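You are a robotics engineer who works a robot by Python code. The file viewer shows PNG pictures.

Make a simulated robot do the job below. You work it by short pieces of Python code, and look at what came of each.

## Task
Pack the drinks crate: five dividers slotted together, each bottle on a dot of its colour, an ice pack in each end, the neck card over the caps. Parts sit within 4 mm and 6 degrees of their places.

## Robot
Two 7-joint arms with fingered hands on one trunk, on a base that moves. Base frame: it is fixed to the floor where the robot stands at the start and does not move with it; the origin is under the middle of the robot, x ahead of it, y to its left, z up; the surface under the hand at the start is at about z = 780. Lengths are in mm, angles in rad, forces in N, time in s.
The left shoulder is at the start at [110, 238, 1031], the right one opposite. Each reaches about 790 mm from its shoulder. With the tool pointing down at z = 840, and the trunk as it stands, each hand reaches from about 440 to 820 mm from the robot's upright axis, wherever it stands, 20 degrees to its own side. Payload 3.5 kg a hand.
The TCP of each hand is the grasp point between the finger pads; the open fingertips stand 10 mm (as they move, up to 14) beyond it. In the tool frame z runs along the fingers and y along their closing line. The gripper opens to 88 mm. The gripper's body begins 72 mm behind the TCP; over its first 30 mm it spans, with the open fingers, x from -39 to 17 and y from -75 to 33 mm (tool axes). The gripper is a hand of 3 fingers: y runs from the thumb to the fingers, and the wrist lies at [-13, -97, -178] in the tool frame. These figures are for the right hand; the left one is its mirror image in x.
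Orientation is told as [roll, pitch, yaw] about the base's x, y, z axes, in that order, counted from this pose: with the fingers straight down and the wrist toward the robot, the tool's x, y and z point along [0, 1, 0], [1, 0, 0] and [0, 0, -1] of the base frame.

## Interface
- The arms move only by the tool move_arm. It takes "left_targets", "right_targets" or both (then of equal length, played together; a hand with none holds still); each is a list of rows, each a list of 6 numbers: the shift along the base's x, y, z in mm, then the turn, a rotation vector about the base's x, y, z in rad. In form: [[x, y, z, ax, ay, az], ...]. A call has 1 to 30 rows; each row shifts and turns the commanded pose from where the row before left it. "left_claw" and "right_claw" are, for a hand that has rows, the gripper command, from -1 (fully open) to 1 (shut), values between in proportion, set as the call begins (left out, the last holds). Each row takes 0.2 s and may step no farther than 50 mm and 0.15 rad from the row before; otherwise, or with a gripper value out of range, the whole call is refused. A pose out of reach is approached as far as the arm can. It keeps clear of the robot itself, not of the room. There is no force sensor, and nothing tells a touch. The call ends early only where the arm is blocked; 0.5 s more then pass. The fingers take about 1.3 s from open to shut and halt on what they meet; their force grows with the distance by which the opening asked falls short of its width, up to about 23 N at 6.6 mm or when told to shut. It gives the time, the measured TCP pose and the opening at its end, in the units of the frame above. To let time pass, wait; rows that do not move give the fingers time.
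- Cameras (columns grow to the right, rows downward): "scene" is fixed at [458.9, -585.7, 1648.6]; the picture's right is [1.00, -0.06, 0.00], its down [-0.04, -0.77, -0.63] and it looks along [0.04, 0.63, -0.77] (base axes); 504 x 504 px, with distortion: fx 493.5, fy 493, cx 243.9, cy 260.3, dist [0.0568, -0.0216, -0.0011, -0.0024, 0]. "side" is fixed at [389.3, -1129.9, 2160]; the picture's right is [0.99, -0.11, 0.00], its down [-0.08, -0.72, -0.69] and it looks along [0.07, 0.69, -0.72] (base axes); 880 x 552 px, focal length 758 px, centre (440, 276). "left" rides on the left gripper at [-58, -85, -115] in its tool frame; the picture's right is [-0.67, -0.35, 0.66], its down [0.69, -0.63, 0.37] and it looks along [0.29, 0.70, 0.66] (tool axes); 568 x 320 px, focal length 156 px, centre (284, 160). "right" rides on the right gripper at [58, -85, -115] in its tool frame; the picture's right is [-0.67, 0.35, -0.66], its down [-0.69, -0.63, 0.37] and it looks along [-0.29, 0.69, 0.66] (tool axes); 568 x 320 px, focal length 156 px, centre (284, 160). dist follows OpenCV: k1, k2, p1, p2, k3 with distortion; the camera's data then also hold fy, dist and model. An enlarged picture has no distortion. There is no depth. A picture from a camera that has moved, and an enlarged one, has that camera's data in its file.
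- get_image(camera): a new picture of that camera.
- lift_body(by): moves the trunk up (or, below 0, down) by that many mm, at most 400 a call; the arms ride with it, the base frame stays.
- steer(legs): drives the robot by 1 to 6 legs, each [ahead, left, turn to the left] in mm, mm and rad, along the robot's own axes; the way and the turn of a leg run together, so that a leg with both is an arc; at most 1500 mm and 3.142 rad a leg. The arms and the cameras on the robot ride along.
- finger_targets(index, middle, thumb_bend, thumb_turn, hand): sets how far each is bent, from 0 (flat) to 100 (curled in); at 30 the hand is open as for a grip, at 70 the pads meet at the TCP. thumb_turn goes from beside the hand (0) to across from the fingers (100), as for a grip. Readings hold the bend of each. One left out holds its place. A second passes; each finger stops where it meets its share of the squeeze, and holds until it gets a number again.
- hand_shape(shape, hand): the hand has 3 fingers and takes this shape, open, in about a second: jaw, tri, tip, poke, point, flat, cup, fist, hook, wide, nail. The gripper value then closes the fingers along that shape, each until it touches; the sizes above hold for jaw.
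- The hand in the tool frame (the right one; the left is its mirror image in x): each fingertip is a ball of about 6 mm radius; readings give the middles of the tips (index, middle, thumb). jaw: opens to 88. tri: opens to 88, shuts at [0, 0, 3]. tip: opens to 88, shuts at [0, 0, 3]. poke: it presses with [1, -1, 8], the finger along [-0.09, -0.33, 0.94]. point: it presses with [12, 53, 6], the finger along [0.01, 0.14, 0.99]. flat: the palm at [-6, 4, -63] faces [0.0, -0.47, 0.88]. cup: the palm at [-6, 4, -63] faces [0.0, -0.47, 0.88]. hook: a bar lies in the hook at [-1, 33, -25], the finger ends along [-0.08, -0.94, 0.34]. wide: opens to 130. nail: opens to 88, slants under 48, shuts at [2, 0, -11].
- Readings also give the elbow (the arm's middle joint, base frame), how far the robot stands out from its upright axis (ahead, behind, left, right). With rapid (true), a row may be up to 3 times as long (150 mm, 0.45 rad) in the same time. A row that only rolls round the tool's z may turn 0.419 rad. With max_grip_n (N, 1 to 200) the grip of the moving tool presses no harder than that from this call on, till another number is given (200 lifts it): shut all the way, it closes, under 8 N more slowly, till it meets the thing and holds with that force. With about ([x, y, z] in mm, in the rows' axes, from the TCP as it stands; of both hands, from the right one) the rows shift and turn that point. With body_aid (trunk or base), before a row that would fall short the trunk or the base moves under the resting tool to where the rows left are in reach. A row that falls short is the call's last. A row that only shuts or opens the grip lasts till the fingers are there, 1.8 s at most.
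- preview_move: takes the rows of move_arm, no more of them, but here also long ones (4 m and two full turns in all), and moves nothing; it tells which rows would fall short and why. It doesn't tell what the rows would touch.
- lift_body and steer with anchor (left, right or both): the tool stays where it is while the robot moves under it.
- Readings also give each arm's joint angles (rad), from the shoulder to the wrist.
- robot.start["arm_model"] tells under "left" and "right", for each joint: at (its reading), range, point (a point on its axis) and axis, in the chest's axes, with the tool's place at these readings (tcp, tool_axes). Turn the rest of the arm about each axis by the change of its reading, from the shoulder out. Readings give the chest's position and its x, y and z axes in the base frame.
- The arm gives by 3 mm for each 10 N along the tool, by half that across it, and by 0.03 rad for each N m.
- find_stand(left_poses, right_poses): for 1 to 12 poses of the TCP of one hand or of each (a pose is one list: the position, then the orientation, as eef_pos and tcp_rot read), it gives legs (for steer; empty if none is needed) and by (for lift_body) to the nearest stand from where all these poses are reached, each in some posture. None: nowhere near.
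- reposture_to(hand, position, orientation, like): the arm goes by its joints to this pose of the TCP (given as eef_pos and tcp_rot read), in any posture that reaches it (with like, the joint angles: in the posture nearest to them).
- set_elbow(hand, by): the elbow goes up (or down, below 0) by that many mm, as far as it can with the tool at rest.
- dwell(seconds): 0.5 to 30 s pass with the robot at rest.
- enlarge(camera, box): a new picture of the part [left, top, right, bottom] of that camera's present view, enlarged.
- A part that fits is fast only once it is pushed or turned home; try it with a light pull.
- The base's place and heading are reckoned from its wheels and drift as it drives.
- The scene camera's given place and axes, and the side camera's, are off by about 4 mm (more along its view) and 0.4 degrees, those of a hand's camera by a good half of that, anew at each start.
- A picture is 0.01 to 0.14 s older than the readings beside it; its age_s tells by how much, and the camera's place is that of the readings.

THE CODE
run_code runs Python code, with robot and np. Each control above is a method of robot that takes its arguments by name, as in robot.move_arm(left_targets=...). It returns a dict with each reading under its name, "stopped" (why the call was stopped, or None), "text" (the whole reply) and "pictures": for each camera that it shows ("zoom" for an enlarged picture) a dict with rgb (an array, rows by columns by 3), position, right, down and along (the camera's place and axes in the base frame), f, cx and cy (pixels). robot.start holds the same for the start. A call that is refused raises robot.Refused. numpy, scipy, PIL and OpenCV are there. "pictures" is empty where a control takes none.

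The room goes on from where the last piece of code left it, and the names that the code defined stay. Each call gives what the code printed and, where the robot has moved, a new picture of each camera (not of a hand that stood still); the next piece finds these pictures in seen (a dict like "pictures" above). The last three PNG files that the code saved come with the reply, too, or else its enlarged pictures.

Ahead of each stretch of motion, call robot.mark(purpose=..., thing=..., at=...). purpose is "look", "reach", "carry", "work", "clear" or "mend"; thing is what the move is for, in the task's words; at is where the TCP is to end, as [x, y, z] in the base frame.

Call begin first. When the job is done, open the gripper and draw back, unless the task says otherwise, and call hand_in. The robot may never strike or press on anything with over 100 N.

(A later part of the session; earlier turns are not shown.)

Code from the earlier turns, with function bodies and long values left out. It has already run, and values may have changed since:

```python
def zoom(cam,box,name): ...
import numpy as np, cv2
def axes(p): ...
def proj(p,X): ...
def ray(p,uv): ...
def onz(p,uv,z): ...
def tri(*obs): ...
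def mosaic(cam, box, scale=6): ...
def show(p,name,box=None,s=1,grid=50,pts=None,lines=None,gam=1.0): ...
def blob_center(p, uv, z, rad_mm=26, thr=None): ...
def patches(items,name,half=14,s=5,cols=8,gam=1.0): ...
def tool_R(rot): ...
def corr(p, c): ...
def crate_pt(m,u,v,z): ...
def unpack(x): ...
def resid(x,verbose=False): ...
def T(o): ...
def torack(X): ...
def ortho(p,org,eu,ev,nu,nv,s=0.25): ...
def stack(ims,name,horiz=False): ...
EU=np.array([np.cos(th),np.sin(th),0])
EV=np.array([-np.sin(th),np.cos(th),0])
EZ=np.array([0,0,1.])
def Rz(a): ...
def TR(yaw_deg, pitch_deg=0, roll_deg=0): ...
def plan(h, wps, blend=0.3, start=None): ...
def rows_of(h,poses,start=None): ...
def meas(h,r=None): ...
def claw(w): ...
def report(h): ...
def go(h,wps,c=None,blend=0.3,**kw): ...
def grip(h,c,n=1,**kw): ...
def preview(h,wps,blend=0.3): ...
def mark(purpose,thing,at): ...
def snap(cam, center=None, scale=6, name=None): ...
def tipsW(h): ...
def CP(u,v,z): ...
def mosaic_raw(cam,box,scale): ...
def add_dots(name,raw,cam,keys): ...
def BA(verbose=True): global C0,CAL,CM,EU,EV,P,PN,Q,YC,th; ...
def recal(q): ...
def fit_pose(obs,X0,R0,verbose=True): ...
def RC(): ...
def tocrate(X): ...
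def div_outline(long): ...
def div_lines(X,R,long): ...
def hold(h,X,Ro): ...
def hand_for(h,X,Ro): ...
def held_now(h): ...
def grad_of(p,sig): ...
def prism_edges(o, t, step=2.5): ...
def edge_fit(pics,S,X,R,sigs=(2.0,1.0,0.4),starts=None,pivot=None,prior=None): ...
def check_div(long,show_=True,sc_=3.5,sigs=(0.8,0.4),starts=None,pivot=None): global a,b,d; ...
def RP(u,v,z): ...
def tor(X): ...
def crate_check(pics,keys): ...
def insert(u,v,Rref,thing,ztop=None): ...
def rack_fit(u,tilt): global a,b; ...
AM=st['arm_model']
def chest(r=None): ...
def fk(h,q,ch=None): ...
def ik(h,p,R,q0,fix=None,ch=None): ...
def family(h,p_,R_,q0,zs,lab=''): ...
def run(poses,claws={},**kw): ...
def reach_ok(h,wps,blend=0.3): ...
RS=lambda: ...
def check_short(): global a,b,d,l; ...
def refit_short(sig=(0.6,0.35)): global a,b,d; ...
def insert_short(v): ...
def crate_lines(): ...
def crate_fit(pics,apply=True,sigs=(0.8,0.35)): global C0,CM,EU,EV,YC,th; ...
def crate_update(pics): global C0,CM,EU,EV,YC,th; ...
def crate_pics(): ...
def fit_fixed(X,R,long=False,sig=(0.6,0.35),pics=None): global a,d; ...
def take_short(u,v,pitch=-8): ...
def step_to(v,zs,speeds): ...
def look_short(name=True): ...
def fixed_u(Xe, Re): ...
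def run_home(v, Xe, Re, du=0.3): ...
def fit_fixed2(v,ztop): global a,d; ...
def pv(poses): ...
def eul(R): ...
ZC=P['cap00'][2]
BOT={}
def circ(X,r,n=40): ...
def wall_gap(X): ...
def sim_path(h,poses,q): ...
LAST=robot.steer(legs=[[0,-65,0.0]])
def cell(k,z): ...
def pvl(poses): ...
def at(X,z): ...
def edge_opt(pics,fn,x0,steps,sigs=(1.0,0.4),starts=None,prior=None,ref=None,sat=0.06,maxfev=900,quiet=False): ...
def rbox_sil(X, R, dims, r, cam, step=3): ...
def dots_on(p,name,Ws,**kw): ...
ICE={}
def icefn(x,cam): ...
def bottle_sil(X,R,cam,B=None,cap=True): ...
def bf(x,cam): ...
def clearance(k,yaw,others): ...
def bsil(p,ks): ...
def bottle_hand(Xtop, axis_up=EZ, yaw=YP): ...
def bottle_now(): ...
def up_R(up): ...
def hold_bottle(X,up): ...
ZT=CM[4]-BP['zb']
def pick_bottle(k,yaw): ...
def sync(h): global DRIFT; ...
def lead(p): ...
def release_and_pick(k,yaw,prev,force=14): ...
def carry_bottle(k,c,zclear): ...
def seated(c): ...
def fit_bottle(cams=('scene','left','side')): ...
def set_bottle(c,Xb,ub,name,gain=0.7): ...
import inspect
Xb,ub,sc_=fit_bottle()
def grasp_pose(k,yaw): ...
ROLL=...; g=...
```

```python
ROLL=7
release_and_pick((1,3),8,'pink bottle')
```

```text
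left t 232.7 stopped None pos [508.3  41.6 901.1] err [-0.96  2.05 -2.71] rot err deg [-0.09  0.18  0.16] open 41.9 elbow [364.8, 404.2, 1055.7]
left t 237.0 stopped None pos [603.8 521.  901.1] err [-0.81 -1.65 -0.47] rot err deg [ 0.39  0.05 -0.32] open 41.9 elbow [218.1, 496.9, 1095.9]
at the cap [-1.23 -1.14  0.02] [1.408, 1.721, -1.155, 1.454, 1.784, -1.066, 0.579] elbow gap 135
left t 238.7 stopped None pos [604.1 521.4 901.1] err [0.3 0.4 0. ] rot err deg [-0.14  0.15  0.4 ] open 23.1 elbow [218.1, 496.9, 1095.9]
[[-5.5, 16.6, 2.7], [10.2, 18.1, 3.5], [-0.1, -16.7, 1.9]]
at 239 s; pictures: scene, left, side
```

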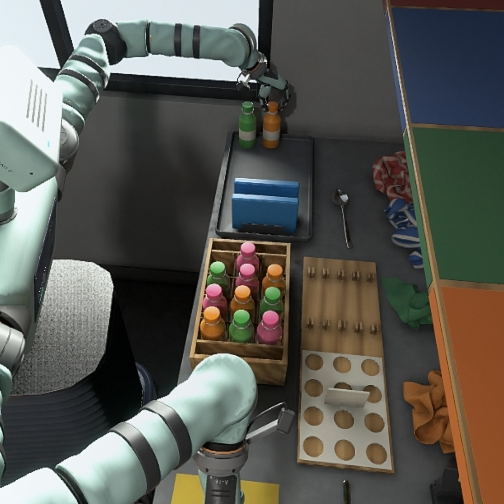

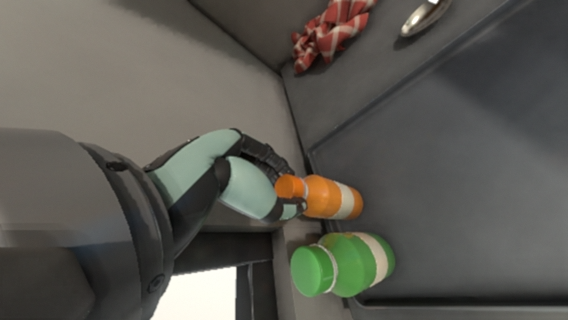

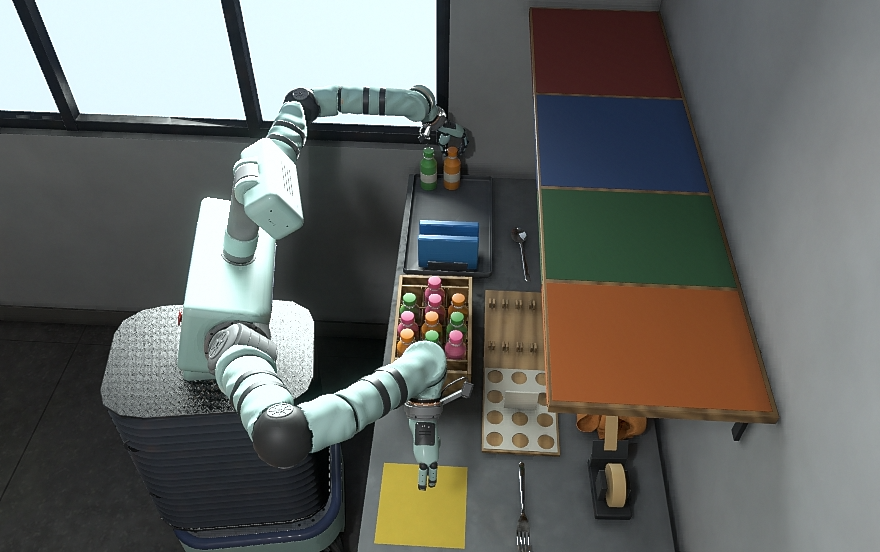

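```python
carry_bottle((1,3),(0,3),904)
Xb,ub,sc_=fit_bottle();print(tocrate(cell((0,3),0)))
```

```text
left t 243.3 stopped None pos [453.8  47.6 987.6] err [ 0.5   1.67 -1.14] rot err deg [-0.21  0.27 -0.01] open 21.2 elbow [349.1, 402.4, 1123.2]
[[-4.8, 15.7, 3.0], [9.7, 18.0, 3.3], [1.0, -16.9, 2.2]] [1.868, 1.201, -1.028, 2.262, 1.925, -1.456, 1.038]
score [-1.797, -1.797] [2.42 0.86 1.32 1.55 1.21]
bottle top [-50.77  81.64 995.53] foot [-52.86  82.63 871.95] tilt 1.08
[-53.   79.5   0. ]
at 243 s; pictures: scene, left, side, a.png
```

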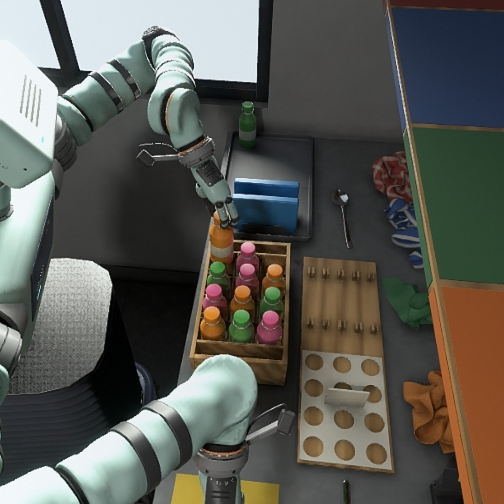

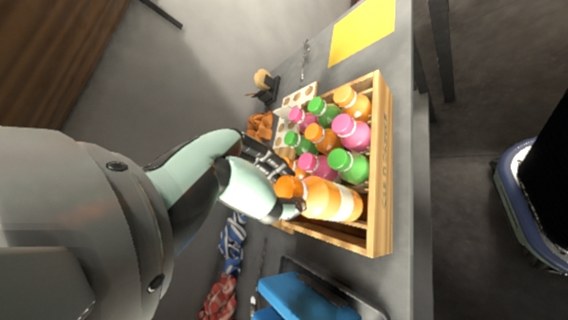

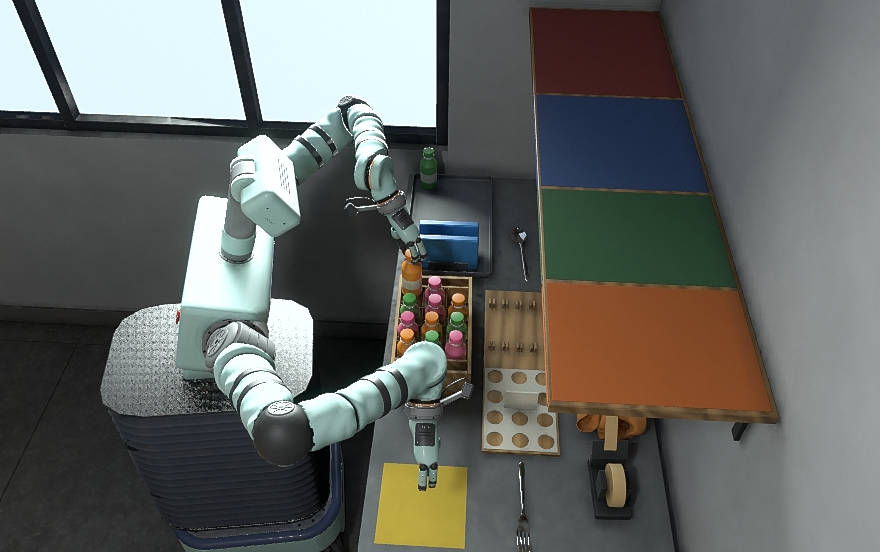

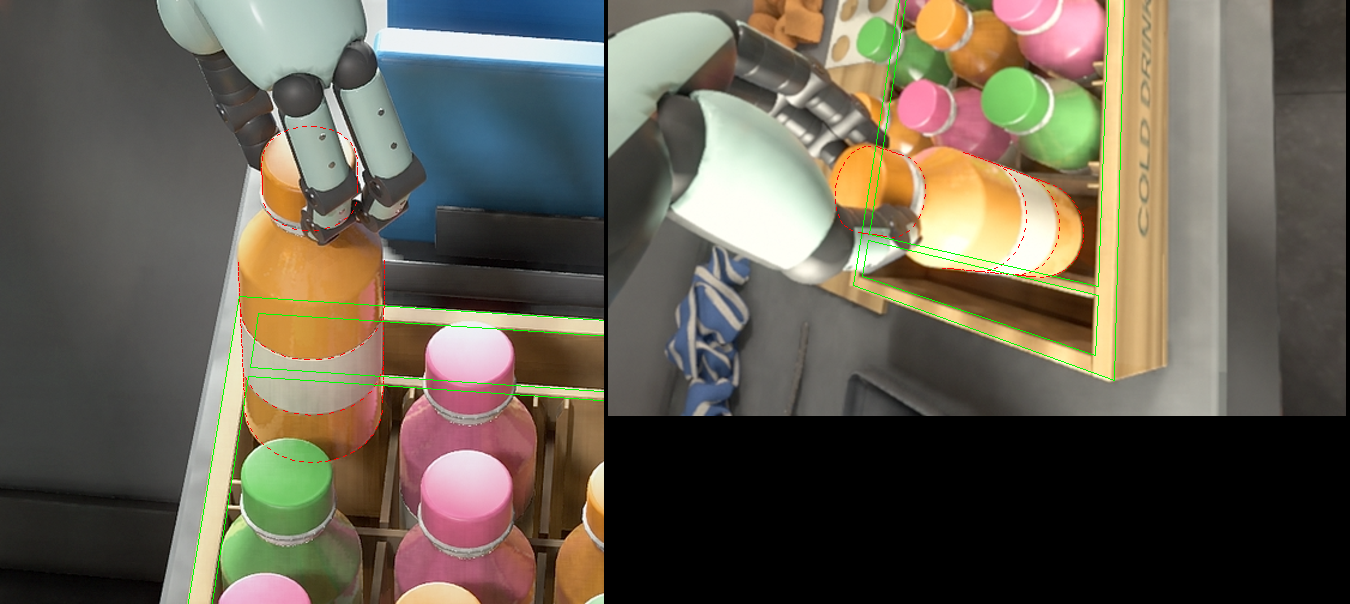

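```python
set_bottle((0,3),Xb,ub,'orange bottle');seated((0,3))
```

```text
left t 245.5 stopped None pos [451.9  45.8 906.6] err [ 0.32 -0.81  3.02] rot err deg [ 0.01 -0.33 -0.11] open 21.7 elbow [353.9, 402.0, 1073.2]
seated top z 914.6 of 912.4
Traceback (most recent call last):
  File "code81", line 1, in <module>
    set_bottle((0,3),Xb,ub,'orange bottle');seated((0,3))
                                            ~~~~~~^^^^^^^
  File "code65", line 7, in seated
    assert abs(e[2])<2.6,e
           ^^^^^^^^^^^^^
AssertionError: [ 0.32 -0.81  3.02]
at 245 s; pictures: scene, left, side, b.png
```

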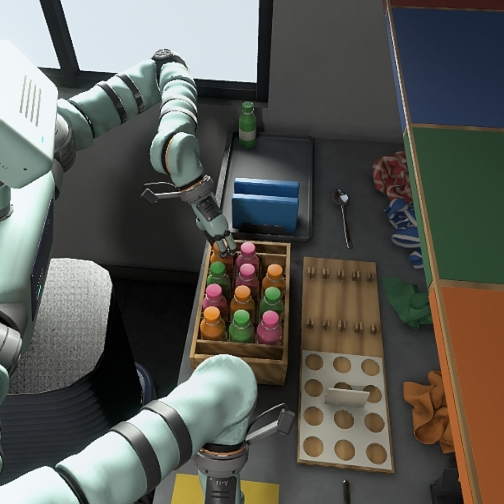

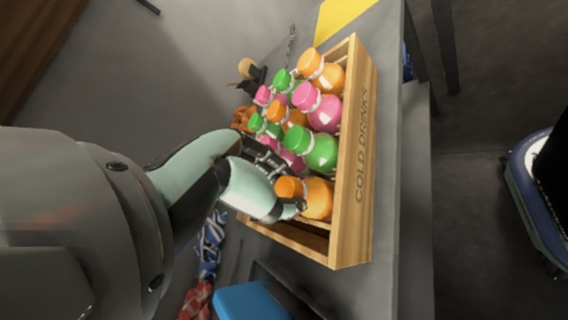

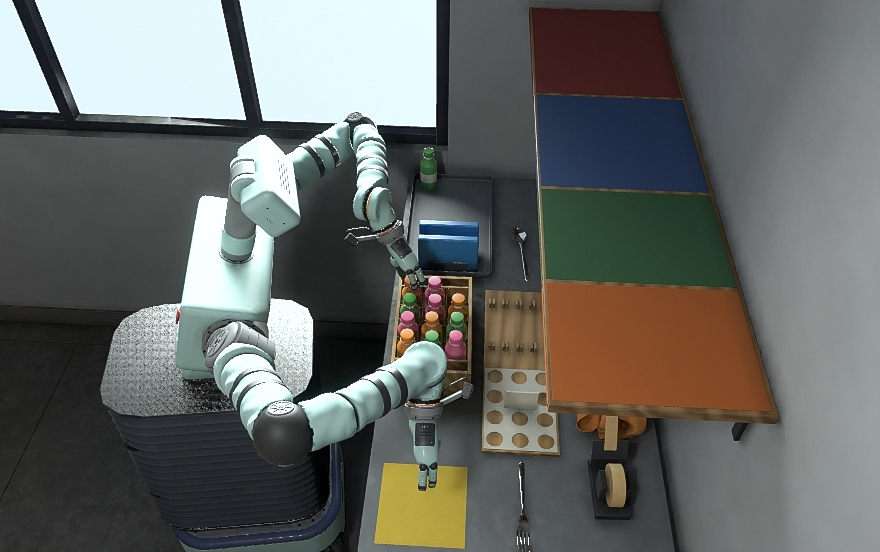

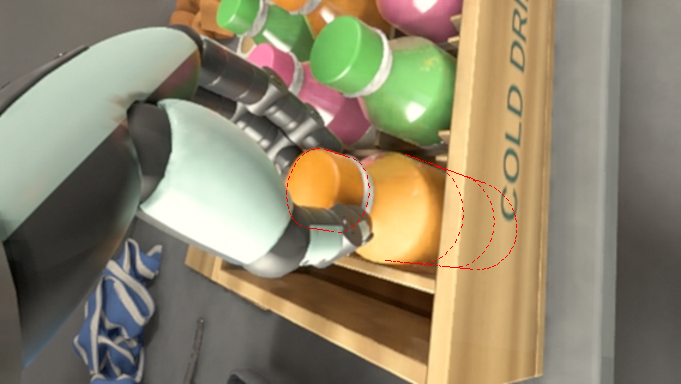

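```python
q=snap('scene',cell((0,3),ZT)+EU*20,6);dots_on(q,'a',[bottle_sil(cell(c,ZT),np.eye(3),q['position']) for c in [(0,3),(1,3),(0,2),(1,2)]],s=1.8,grid=0,gam=0.8)
print([tocrate(t) for t in tipsW('left')]);print(meas('left'))
q=snap('left',cell((1,3),ZT)-EV*15,4);show(q,'b',s=1.6,gam=0.8)
```

```text
[array([-48.84,  63.79, 903.28]), array([-38.2 ,  72.21, 905.1 ]), array([-68.58,  89.33, 903.85])]
(array([451.9,  45.8, 906.6]), array([[ 0.79,  0.6 ,  0.12],
       [ 0.6 , -0.8 ,  0.06],
       [ 0.13,  0.02, -0.99]]))
at 245 s; pictures: a.png, b.png
```

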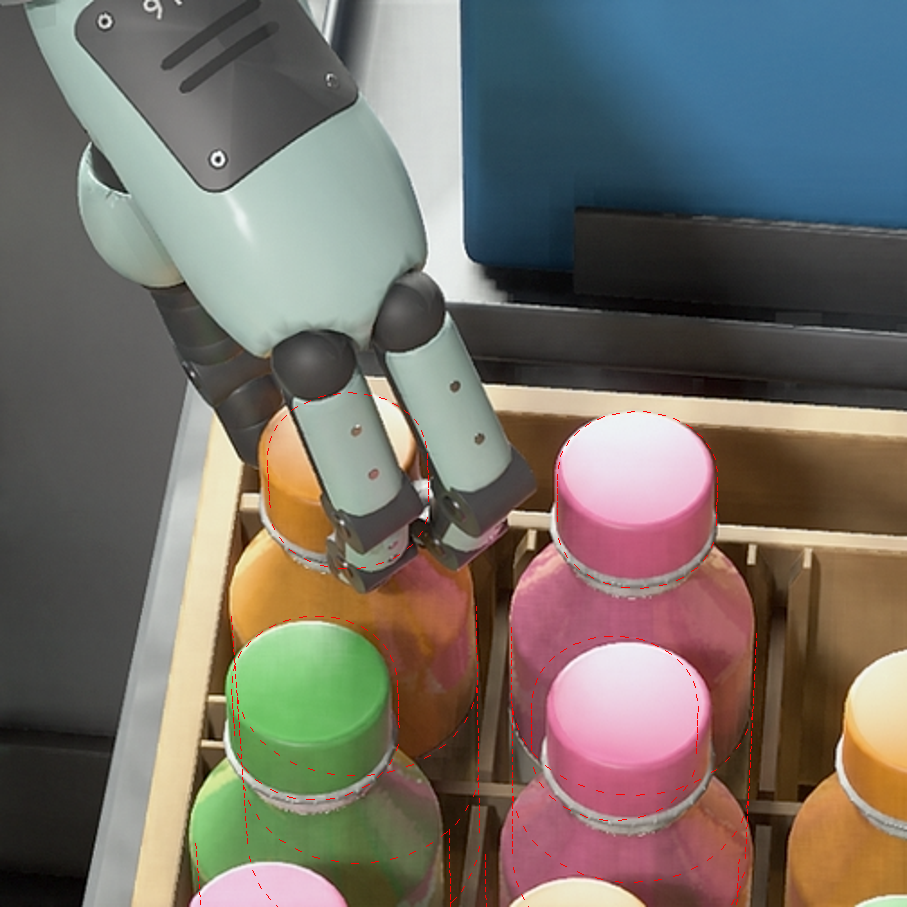

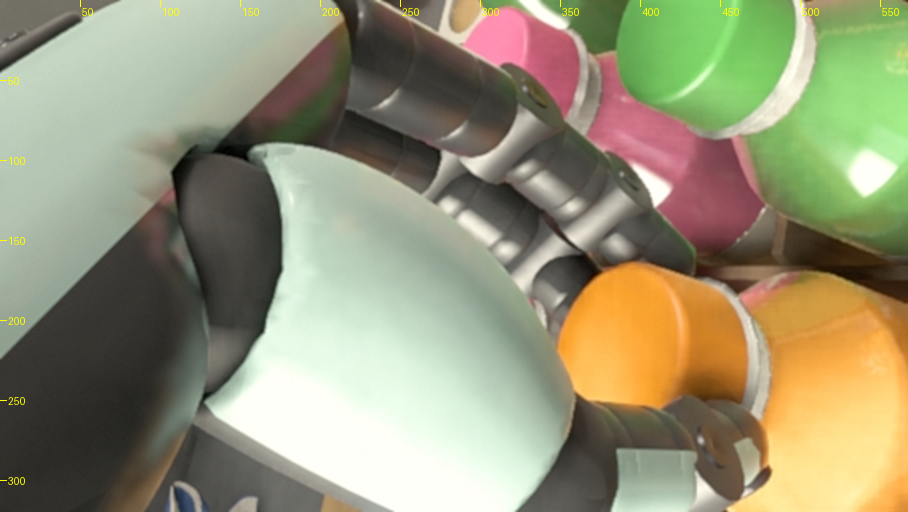

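```python
ROLL=4
release_and_pick((0,3),9,'orange bottle')
```

```text
left t 246.8 stopped None pos [451.9  45.8 906.8] err [ 0.32 -0.81  3.22] rot err deg [ 0.01 -0.33 -0.11] open 40.9 elbow [353.9, 402.0, 1073.2]
left t 251.2 stopped None pos [540.8 528.  901.6] err [-0.13  1.07 -1.4 ] rot err deg [-0.03  0.28 -0.23] open 41.5 elbow [162.3, 504.3, 1125.6]
at the cap [0.16 1.46 0.46] [1.236, 1.932, -1.115, 1.651, 1.864, -0.915, 0.56] elbow gap 137
left t 252.5 stopped None pos [541.  528.1 901.8] err [0.2 0.1 0.2] rot err deg [-0.11 -0.02  0.  ] open 24.2 elbow [162.3, 504.3, 1125.6]
[[-6.2, 18.4, 3.0], [8.4, 15.6, 2.9], [0.2, -22.3, 3.6]]
at 253 s; pictures: scene, left, side
```

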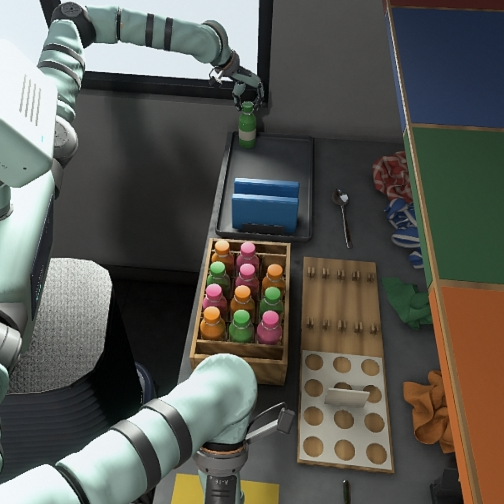

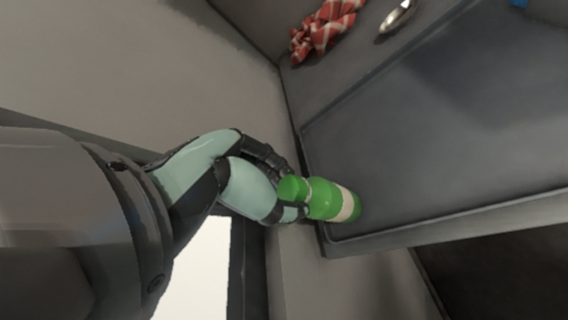

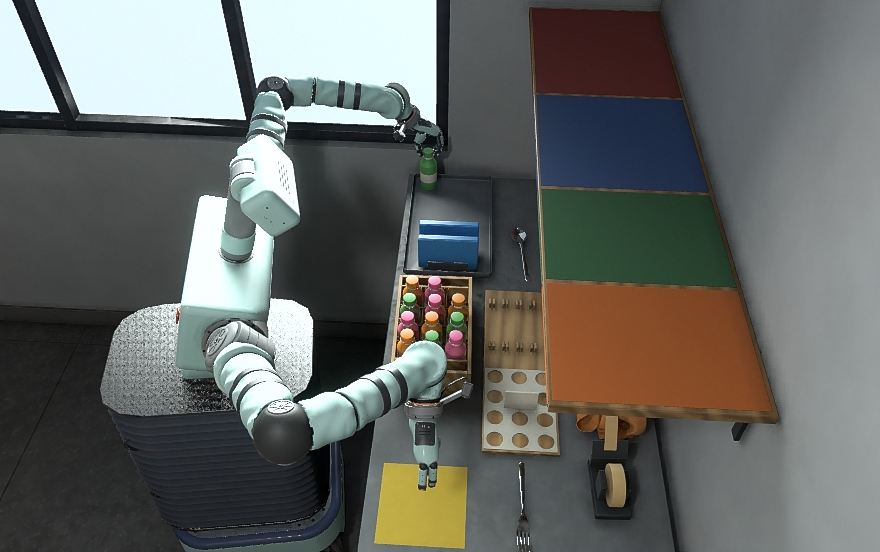

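```python
carry_bottle((0,3),(2,3),904)
Xb,ub,sc_=fit_bottle();print(tocrate(cell((2,3),0)))
```

```text
left t 256.9 stopped None pos [561.9  33.1 990.9] err [0.1  0.26 0.2 ] rot err deg [ 0.02 -0.13  0.33] open 21.2 elbow [384.0, 359.7, 1100.0]
[[-6.1, 16.4, 2.9], [8.4, 15.6, 2.9], [-0.4, -18.3, 2.3]] [1.819, 1.016, -1.026, 1.808, 1.946, -1.447, 0.723]
score [-1.68, -1.68] [ 0.46 -0.18  0.32  2.86 -0.7 ]
bottle top [ 53.85  80.94 997.14] foot [ 54.43  84.28 873.59] tilt 1.57
[53.  79.5  0. ]
at 257 s; pictures: scene, left, side, a.png
```

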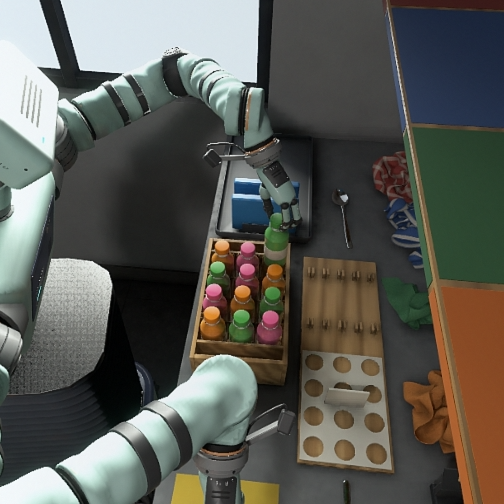

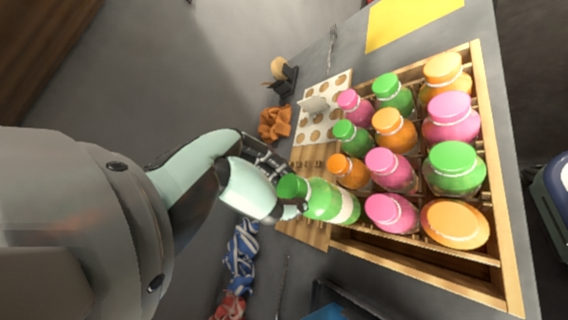

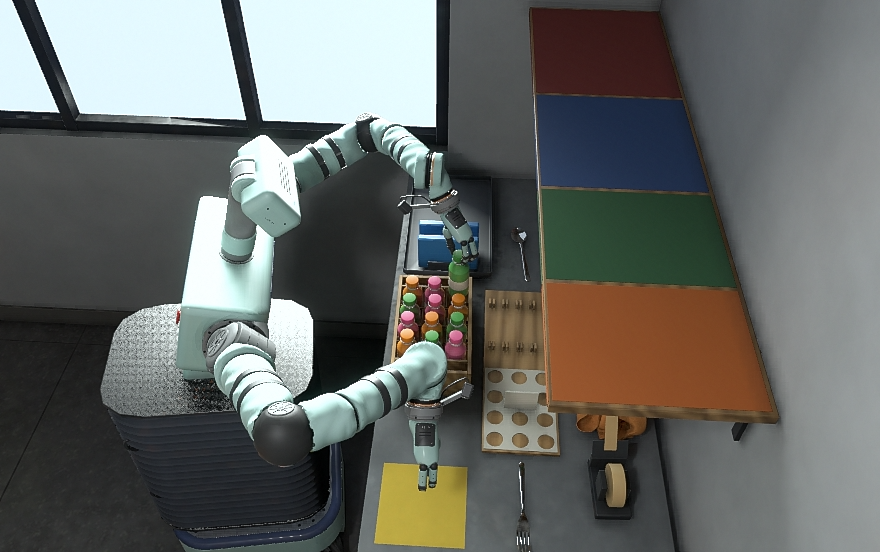

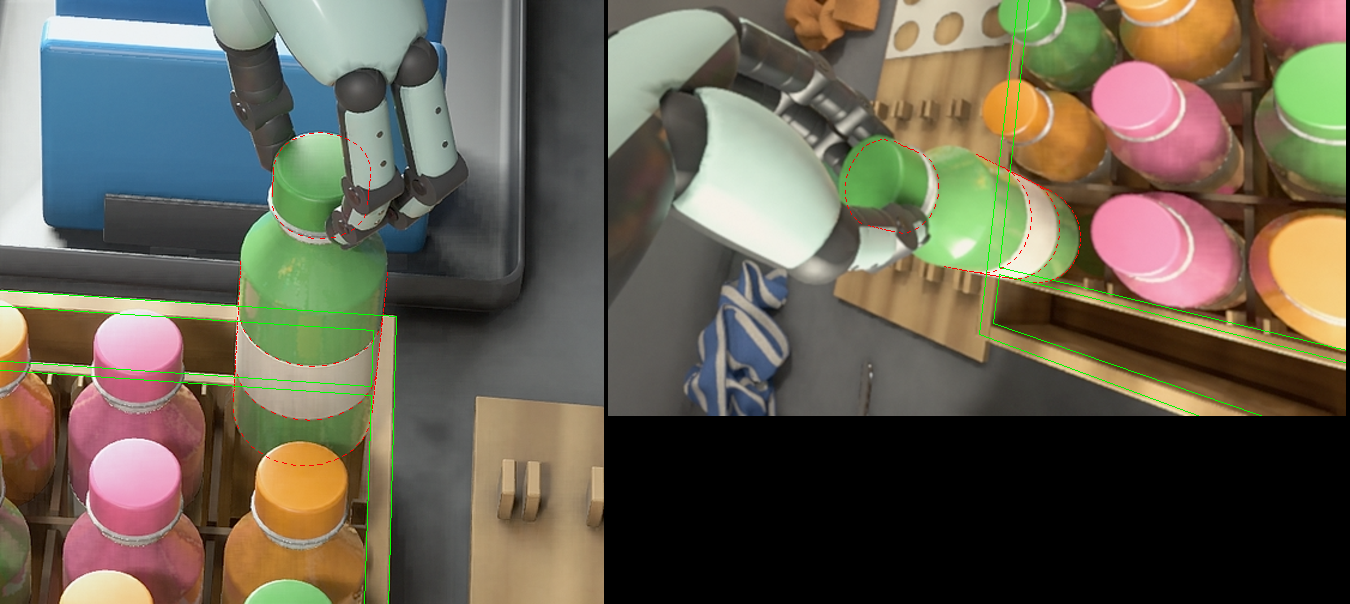

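```python
set_bottle((2,3),Xb,ub,'green bottle')
try: seated((2,3))
except AssertionError as e: print('z err',e)
print(ICE)
```

```text
left t 259.0 stopped None pos [559.6  33.1 905.5] err [-1.58  0.65  0.17] rot err deg [ 0.1   0.03 -0.27] open 21.5 elbow [382.9, 373.7, 1047.0]
seated top z 911.7 of 912.4
{0: array([558.55, 205.74, 884.69,  -0.16, 150.04,  20.25,  99.87,  -0.  ,   5.62]), 1: array([566.85, 258.48, 884.12,  -0.16, 149.91,  20.74,  99.51,   0.  ,   5.87])}
at 259 s; pictures: scene, left, side, b.png
```

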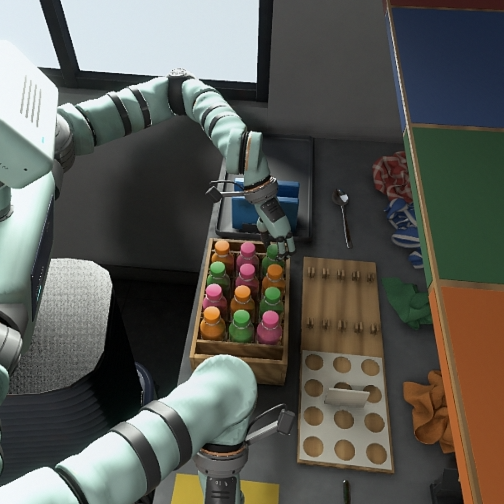

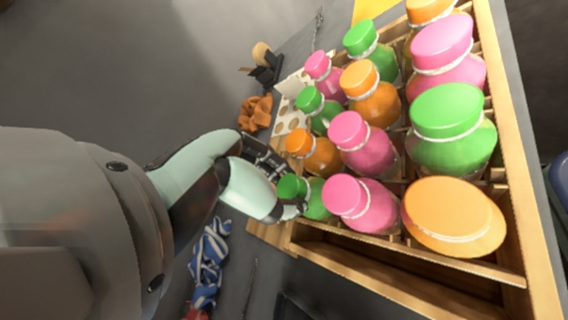

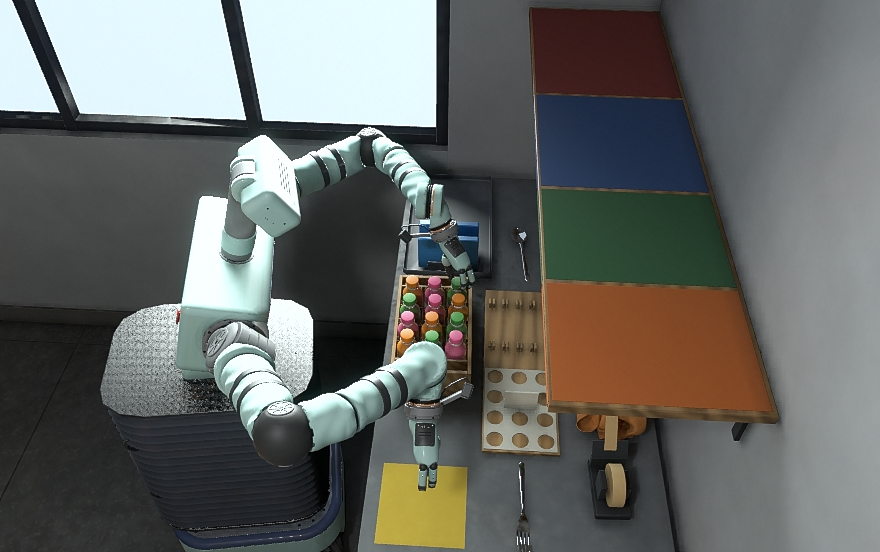

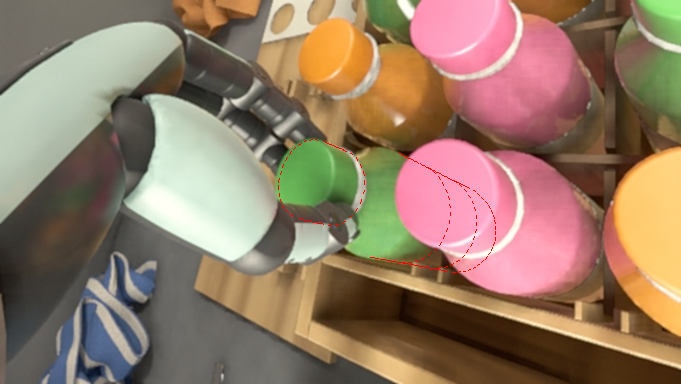

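```python
p,R=meas('left');print(p,R,LAST['left_fingertips'])
def tgrid(p,R,x=0,ys=range(-60,61,10),zs=range(-70,11,10)):
    L=[]
    for y in ys:L.append((np.array([p+R@np.array([x,y,z]) for z in np.linspace(min(zs),max(zs),20)]),(255,0,0) if y==0 else (255,255,0)))
    for z in zs:L.append((np.array([p+R@np.array([x,y,z]) for y in np.linspace(min(ys),max(ys),20)]),(255,0,0) if z==0 else (0,255,255)))
    return L
HS=snap('scene',p+EZ*30,6);HL=snap('left',p+R@np.array([0,-20,-30]),1.8);HD=snap('side',p+EZ*30,8);HP=(p,R)
show(HS,'a',s=2,gam=0.7,pts=tipsW('left'))
show(HL,'b',s=2,gam=0.7,pts=tipsW('left'))
print(AM['left']['range'],AM['right']['range'])
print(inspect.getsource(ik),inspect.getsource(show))
```

```text
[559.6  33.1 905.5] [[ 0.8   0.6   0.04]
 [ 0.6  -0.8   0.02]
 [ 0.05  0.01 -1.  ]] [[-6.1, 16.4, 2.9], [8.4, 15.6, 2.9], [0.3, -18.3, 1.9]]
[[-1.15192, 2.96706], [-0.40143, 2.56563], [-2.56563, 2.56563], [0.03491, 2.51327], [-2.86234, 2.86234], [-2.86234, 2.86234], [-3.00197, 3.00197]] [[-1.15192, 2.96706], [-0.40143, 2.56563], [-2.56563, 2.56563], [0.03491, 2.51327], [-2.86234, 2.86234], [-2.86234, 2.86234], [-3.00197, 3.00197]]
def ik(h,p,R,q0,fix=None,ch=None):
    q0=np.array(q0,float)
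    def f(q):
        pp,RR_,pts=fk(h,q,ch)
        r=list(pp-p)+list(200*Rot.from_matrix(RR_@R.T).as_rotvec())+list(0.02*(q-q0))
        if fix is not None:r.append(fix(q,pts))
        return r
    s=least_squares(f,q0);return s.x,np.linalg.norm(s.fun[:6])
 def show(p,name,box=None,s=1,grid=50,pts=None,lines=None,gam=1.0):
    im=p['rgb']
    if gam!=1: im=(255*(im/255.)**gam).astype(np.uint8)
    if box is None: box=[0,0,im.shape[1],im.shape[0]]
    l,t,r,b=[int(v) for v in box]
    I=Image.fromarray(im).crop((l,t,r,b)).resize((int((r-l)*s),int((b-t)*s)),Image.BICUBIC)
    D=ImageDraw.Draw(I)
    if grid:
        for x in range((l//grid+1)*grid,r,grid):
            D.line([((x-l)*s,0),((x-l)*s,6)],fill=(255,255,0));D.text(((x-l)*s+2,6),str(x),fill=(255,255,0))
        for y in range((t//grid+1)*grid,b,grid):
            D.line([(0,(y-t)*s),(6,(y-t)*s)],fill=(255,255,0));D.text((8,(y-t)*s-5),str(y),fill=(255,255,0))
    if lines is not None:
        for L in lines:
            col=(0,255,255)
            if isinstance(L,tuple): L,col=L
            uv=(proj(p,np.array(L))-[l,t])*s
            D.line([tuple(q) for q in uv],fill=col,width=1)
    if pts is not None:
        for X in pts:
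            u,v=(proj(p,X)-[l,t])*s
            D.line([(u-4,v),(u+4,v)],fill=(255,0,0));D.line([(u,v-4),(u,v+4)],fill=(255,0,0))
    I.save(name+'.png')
at 259 s; pictures: a.png, b.png
```

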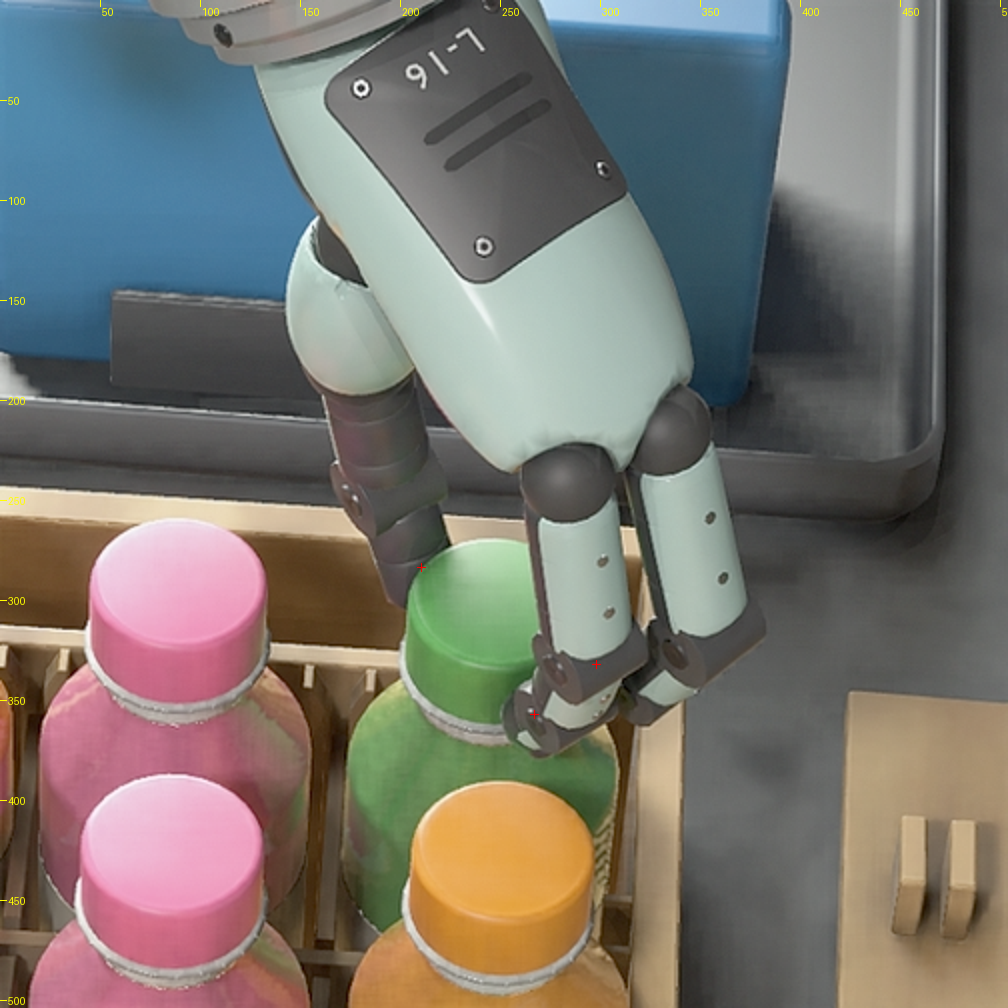

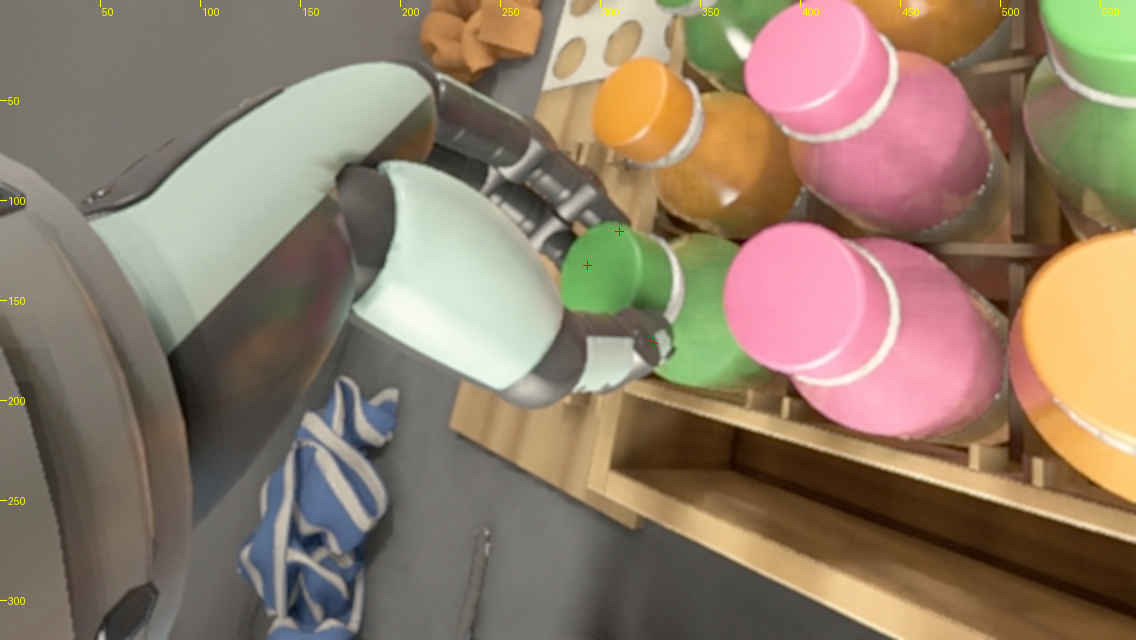

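```python
p,R=HP
HL2=snap('left',p+R@np.array([-5,0,-15]),3.2)
show(HL2,'b',s=2.2,gam=0.6,pts=tipsW('left'))
def T2(a,b): 
    X=tri([(HS,a),(HL,b)]);X=X[0] if isinstance(X,tuple) else X
    return R.T@(X-p)
try:
    print('thumb IP',T2((175,248.5),(323.5,171.5)))
    print('index PIP',T2((276.5,334),(271.5,68.5)))
    print('index DIP',T2((267.5,364),(296,90)))
except Exception as e: print(e)
```

```text
tuple indices must be integers or slices, not str
at 259 s; pictures: b.png
```

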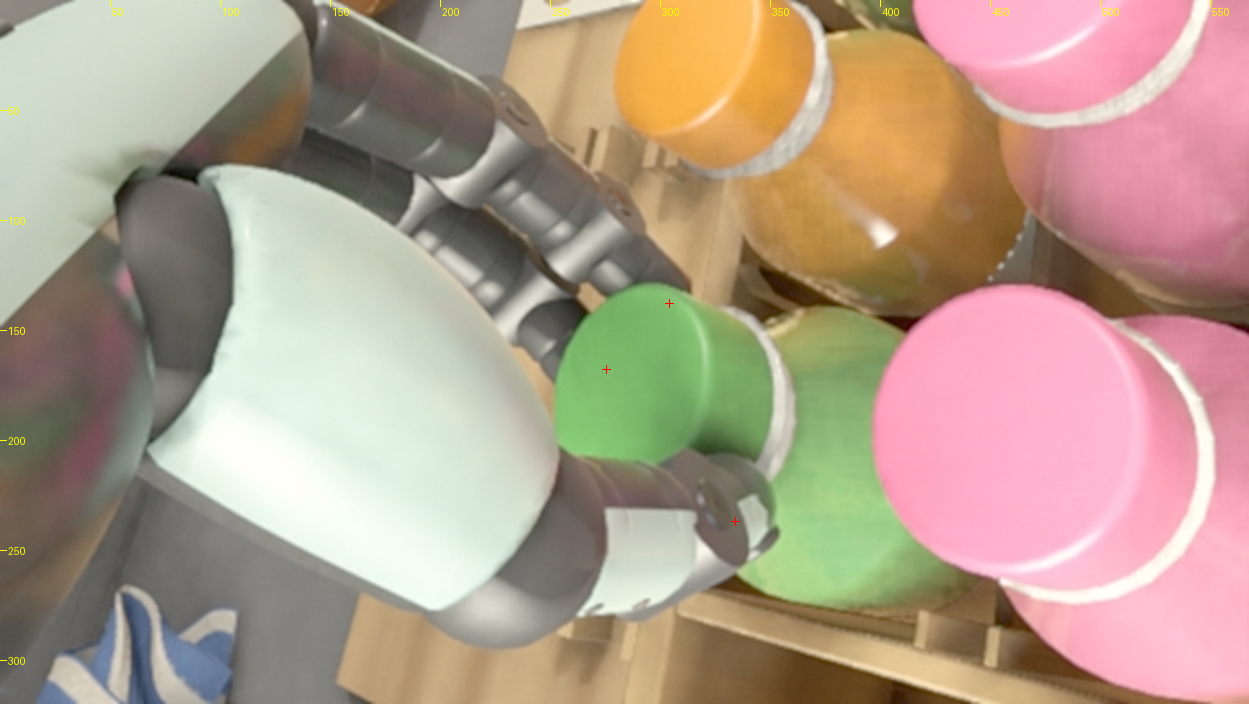

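```python
def T2(a,b): 
    X,res=tri((HS,np.array(a)/2),(HL2,np.array(b)/2.2));return (R.T@(X-p)).round(1),res.round(1)
print('thumb IP',T2((350,497),(710,503)))
print('thumb MCP',T2((368,385),(520,535)))
print('index PIP',T2((553,668),(514,108)))
print('index DIP',T2((535,728),(620,205)))
print('index MCP',T2((567,482),(300,10)))
def best(h,pos,Rr,n=40,q0=None):
    rg=np.array(AM[h]['range']);rs=np.random.default_rng(0);out=[]
    for z in (980,1030,1080,1130,1180,1230):
        q,e=ik(h,pos,Rr,q0,fix=lambda q,pts:pts[3][2]-z)
        if e<1: out.append((z,q.round(2),round(float(np.min(np.minimum(q-rg[:,0],rg[:,1]-q))),2)))
    return out
ql=np.array(LAST['left_joint angles']);qr=np.array(LAST['right_joint angles']);print(ql,qr)
def path_ik(h,q,poses):
    P0,R0=meas(h)
    for P1,R1,y0,y1 in poses:
        pass
for name,pos,yaw in (('ice0',at(ICE[0][:3],875),-99),('ice1',at(ICE[1][:3],875),-99),('ice0',at(ICE[0][:3],875),81),('ice1',at(ICE[1][:3],875),81),('+v',CP(0,121,879),82),('+v',CP(0,121,879),-98),('-v',CP(0,-121,879),-98),('-v',CP(0,-121,879),82),('-v hi',CP(0,-121,1015),-98)):
    q=ql.copy();P0=meas('left')[0]
    for s in np.linspace(0,1,12)[1:]:
        q,e=ik('left',P0+(pos-P0)*s,TR(-53+(yaw+53)*s),q,fix=lambda q,pts:0.2*(pts[3][2]-1080))
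    print('left',name,yaw,q.round(2),round(e,1),fk('left',q)[2][3].round())
```

```text
thumb IP (array([ -8.2, -25.5, -17.5]), array([0.8, 0.8]))
thumb MCP (array([ -1.1, -27.9, -39.7]), array([2.3, 2.3]))
index PIP (array([-15.7,  30.8, -31.7]), array([0.8, 0.8]))
index DIP (array([-13.4,  25.3,  -9.6]), array([1.2, 1.2]))
index MCP (array([-12.1,  26.7, -67.3]), array([1.7, 1.7]))
[ 1.62  1.   -1.05  1.89  1.72 -1.29  0.7 ] [ 2.62  1.63 -2.38  2.09 -2.61  2.37 -1.58]
left ice0 -99 [ 1.67  1.29 -1.37  1.5   2.76 -1.47 -0.88] 0.0 [ 331.  429. 1080.]
left ice1 -99 [ 1.65  1.33 -1.38  1.38  2.85 -1.59 -0.97] 0.0 [ 322.  438. 1080.]
left ice0 81 [ 1.79  1.   -1.38  1.77  2.42 -2.66  3.61] 0.0 [ 387.  359. 1080.]
left ice1 81 [ 1.74  1.13 -1.37  1.77  2.26 -2.54  3.39] 0.0 [ 365.  392. 1080.]
left +v 82 [ 1.89  0.68 -1.39  1.72  3.06 -3.14  4.39] 0.1 [ 421.  264. 1081.]
left +v -98 [ 1.73  1.15 -1.35  1.77  2.49 -1.2  -0.55] 0.0 [ 361.  398. 1080.]
left -v -98 [ 1.93  0.51 -1.4   1.5   2.22 -1.02 -0.15] 0.0 [ 426.  210. 1080.]
left -v 82 [ 2.16 -0.15 -1.48  0.75  2.88 -2.83  3.97] 0.0 [ 356.   16. 1080.]
left -v hi -98 [ 1.91  0.41 -0.89  1.37  2.26 -1.63  0.17] 0.0 [ 425.  187. 1080.]
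at 259 s; pictures: none, as the robot has not moved
```

```python
p,R=HP
def ony(pic,uv,axis,val):
    o=R.T@(pic['position']-p);d=R.T@ray(pic,np.array(uv));return (o+d*(val-o[axis])/d[axis]).round(1)
print('mid PIP pin',ony(HS,(678/2,655/2),2,-31.7),'idx PIP pin',ony(HS,(553/2,668/2),2,-31.7))
print('mid PIP right end',ony(HS,(765/2,620/2),2,-33),'idx right end',ony(HS,(645/2,645/2),2,-33))
print('MCP idx',ony(HS,(567/2,482/2),2,-67),'mid',ony(HS,(672/2,430/2),2,-67))
def cylpts(c,r,hw,n=16):
    a=np.linspace(0,2*np.pi,n,endpoint=False)
    return np.vstack([np.c_[np.full(n,c[0]+x),c[1]+r*np.cos(a),c[2]+r*np.sin(a)] for x in(-hw,-hw/2,0,hw/2,hw)])
def handmodel(df=0,dt=0):
    # spheres (x,y,z,r) in the left tool frame; df,dt: extra opening of fingers / thumb at the tips
    S=[]
    def cap(a,b,r0,r1,n=6):
        for s in np.linspace(0,1,n):S.append(list(np.array(a)*(1-s)+np.array(b)*s)+[r0*(1-s)+r1*s])
    for tip,dip,pip,mcp in (((-6.1,16.4,2.9),(-6.9,25.3,-9.6),(-8.3,30.8,-31.7),(-11,26.7,-67)),((8.4,16.4,2.9),(9.6,26,-9.6),(11,32,-31.7),(10,28,-69))):
        tip,dip,pip,mcp=[np.array(v,float)+[0,df*k,0] for v,k in((tip,1),(dip,.68),(pip,.3),(mcp,0))]
        cap(tip,dip,6,6.2);cap(dip,pip,6.3,6.6);cap(pip,mcp,7,7.5,8)
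        for c,r,hw in((dip,6.3,6.7),(pip,7.2,7.5)):
            for w in cylpts(c,r-.7,hw-.7):S.append(list(w)+[.7])
    nf=len(S)
    tip,ip,mcp,base=[np.array(v,float)-[0,dt*k,0] for v,k in(((0.3,-18.3,1.9),1),((0.3,-25.5,-17.5),.68),((0,-28.5,-41),.4),((0,-27,-68),.15))]
    cap(tip,ip,6.3,7.2);cap(ip,mcp,7.5,8);cap(mcp,mcp,9,9,1);cap(mcp+[0,0,-9],base,11,13)
    for w in cylpts(ip,7,7.8):S.append(list(w)+[.7])
    return np.array(S),nf
S,nf=handmodel()
def draw_model(pic,name,S,p,R,s=2,gam=0.7):
    L=[]
    for x,y,z,r in S:
        c=p+R@np.array([x,y,z]);d=c-pic['position'];d/=np.linalg.norm(d);e1=np.cross(d,[0.1,0.2,1]);e1/=np.linalg.norm(e1);e2=np.cross(d,e1)
        a=np.linspace(0,2*np.pi,17 if r>1 else 4);L.append((c+(r if r>1 else 0.2)*(np.outer(np.cos(a),e1)+np.outer(np.sin(a),e2)),(255,0,0) if r>1 else (255,255,0)))
    show(pic,name,s=s,gam=gam,lines=L,grid=0)
draw_model(HS,'a',S,p,R);draw_model(HL2,'b',S,p,R)
```

```text
mid PIP pin [ -0.3  42.1 -31.7] idx PIP pin [-16.6  31.  -31.7]
mid PIP right end [ 13.9  46.8 -33. ] idx right end [ -3.5  37.9 -33. ]
MCP idx [-10.   25.9 -67. ] mid [  9.  29. -67.]
at 259 s; pictures: a.png, b.png
```

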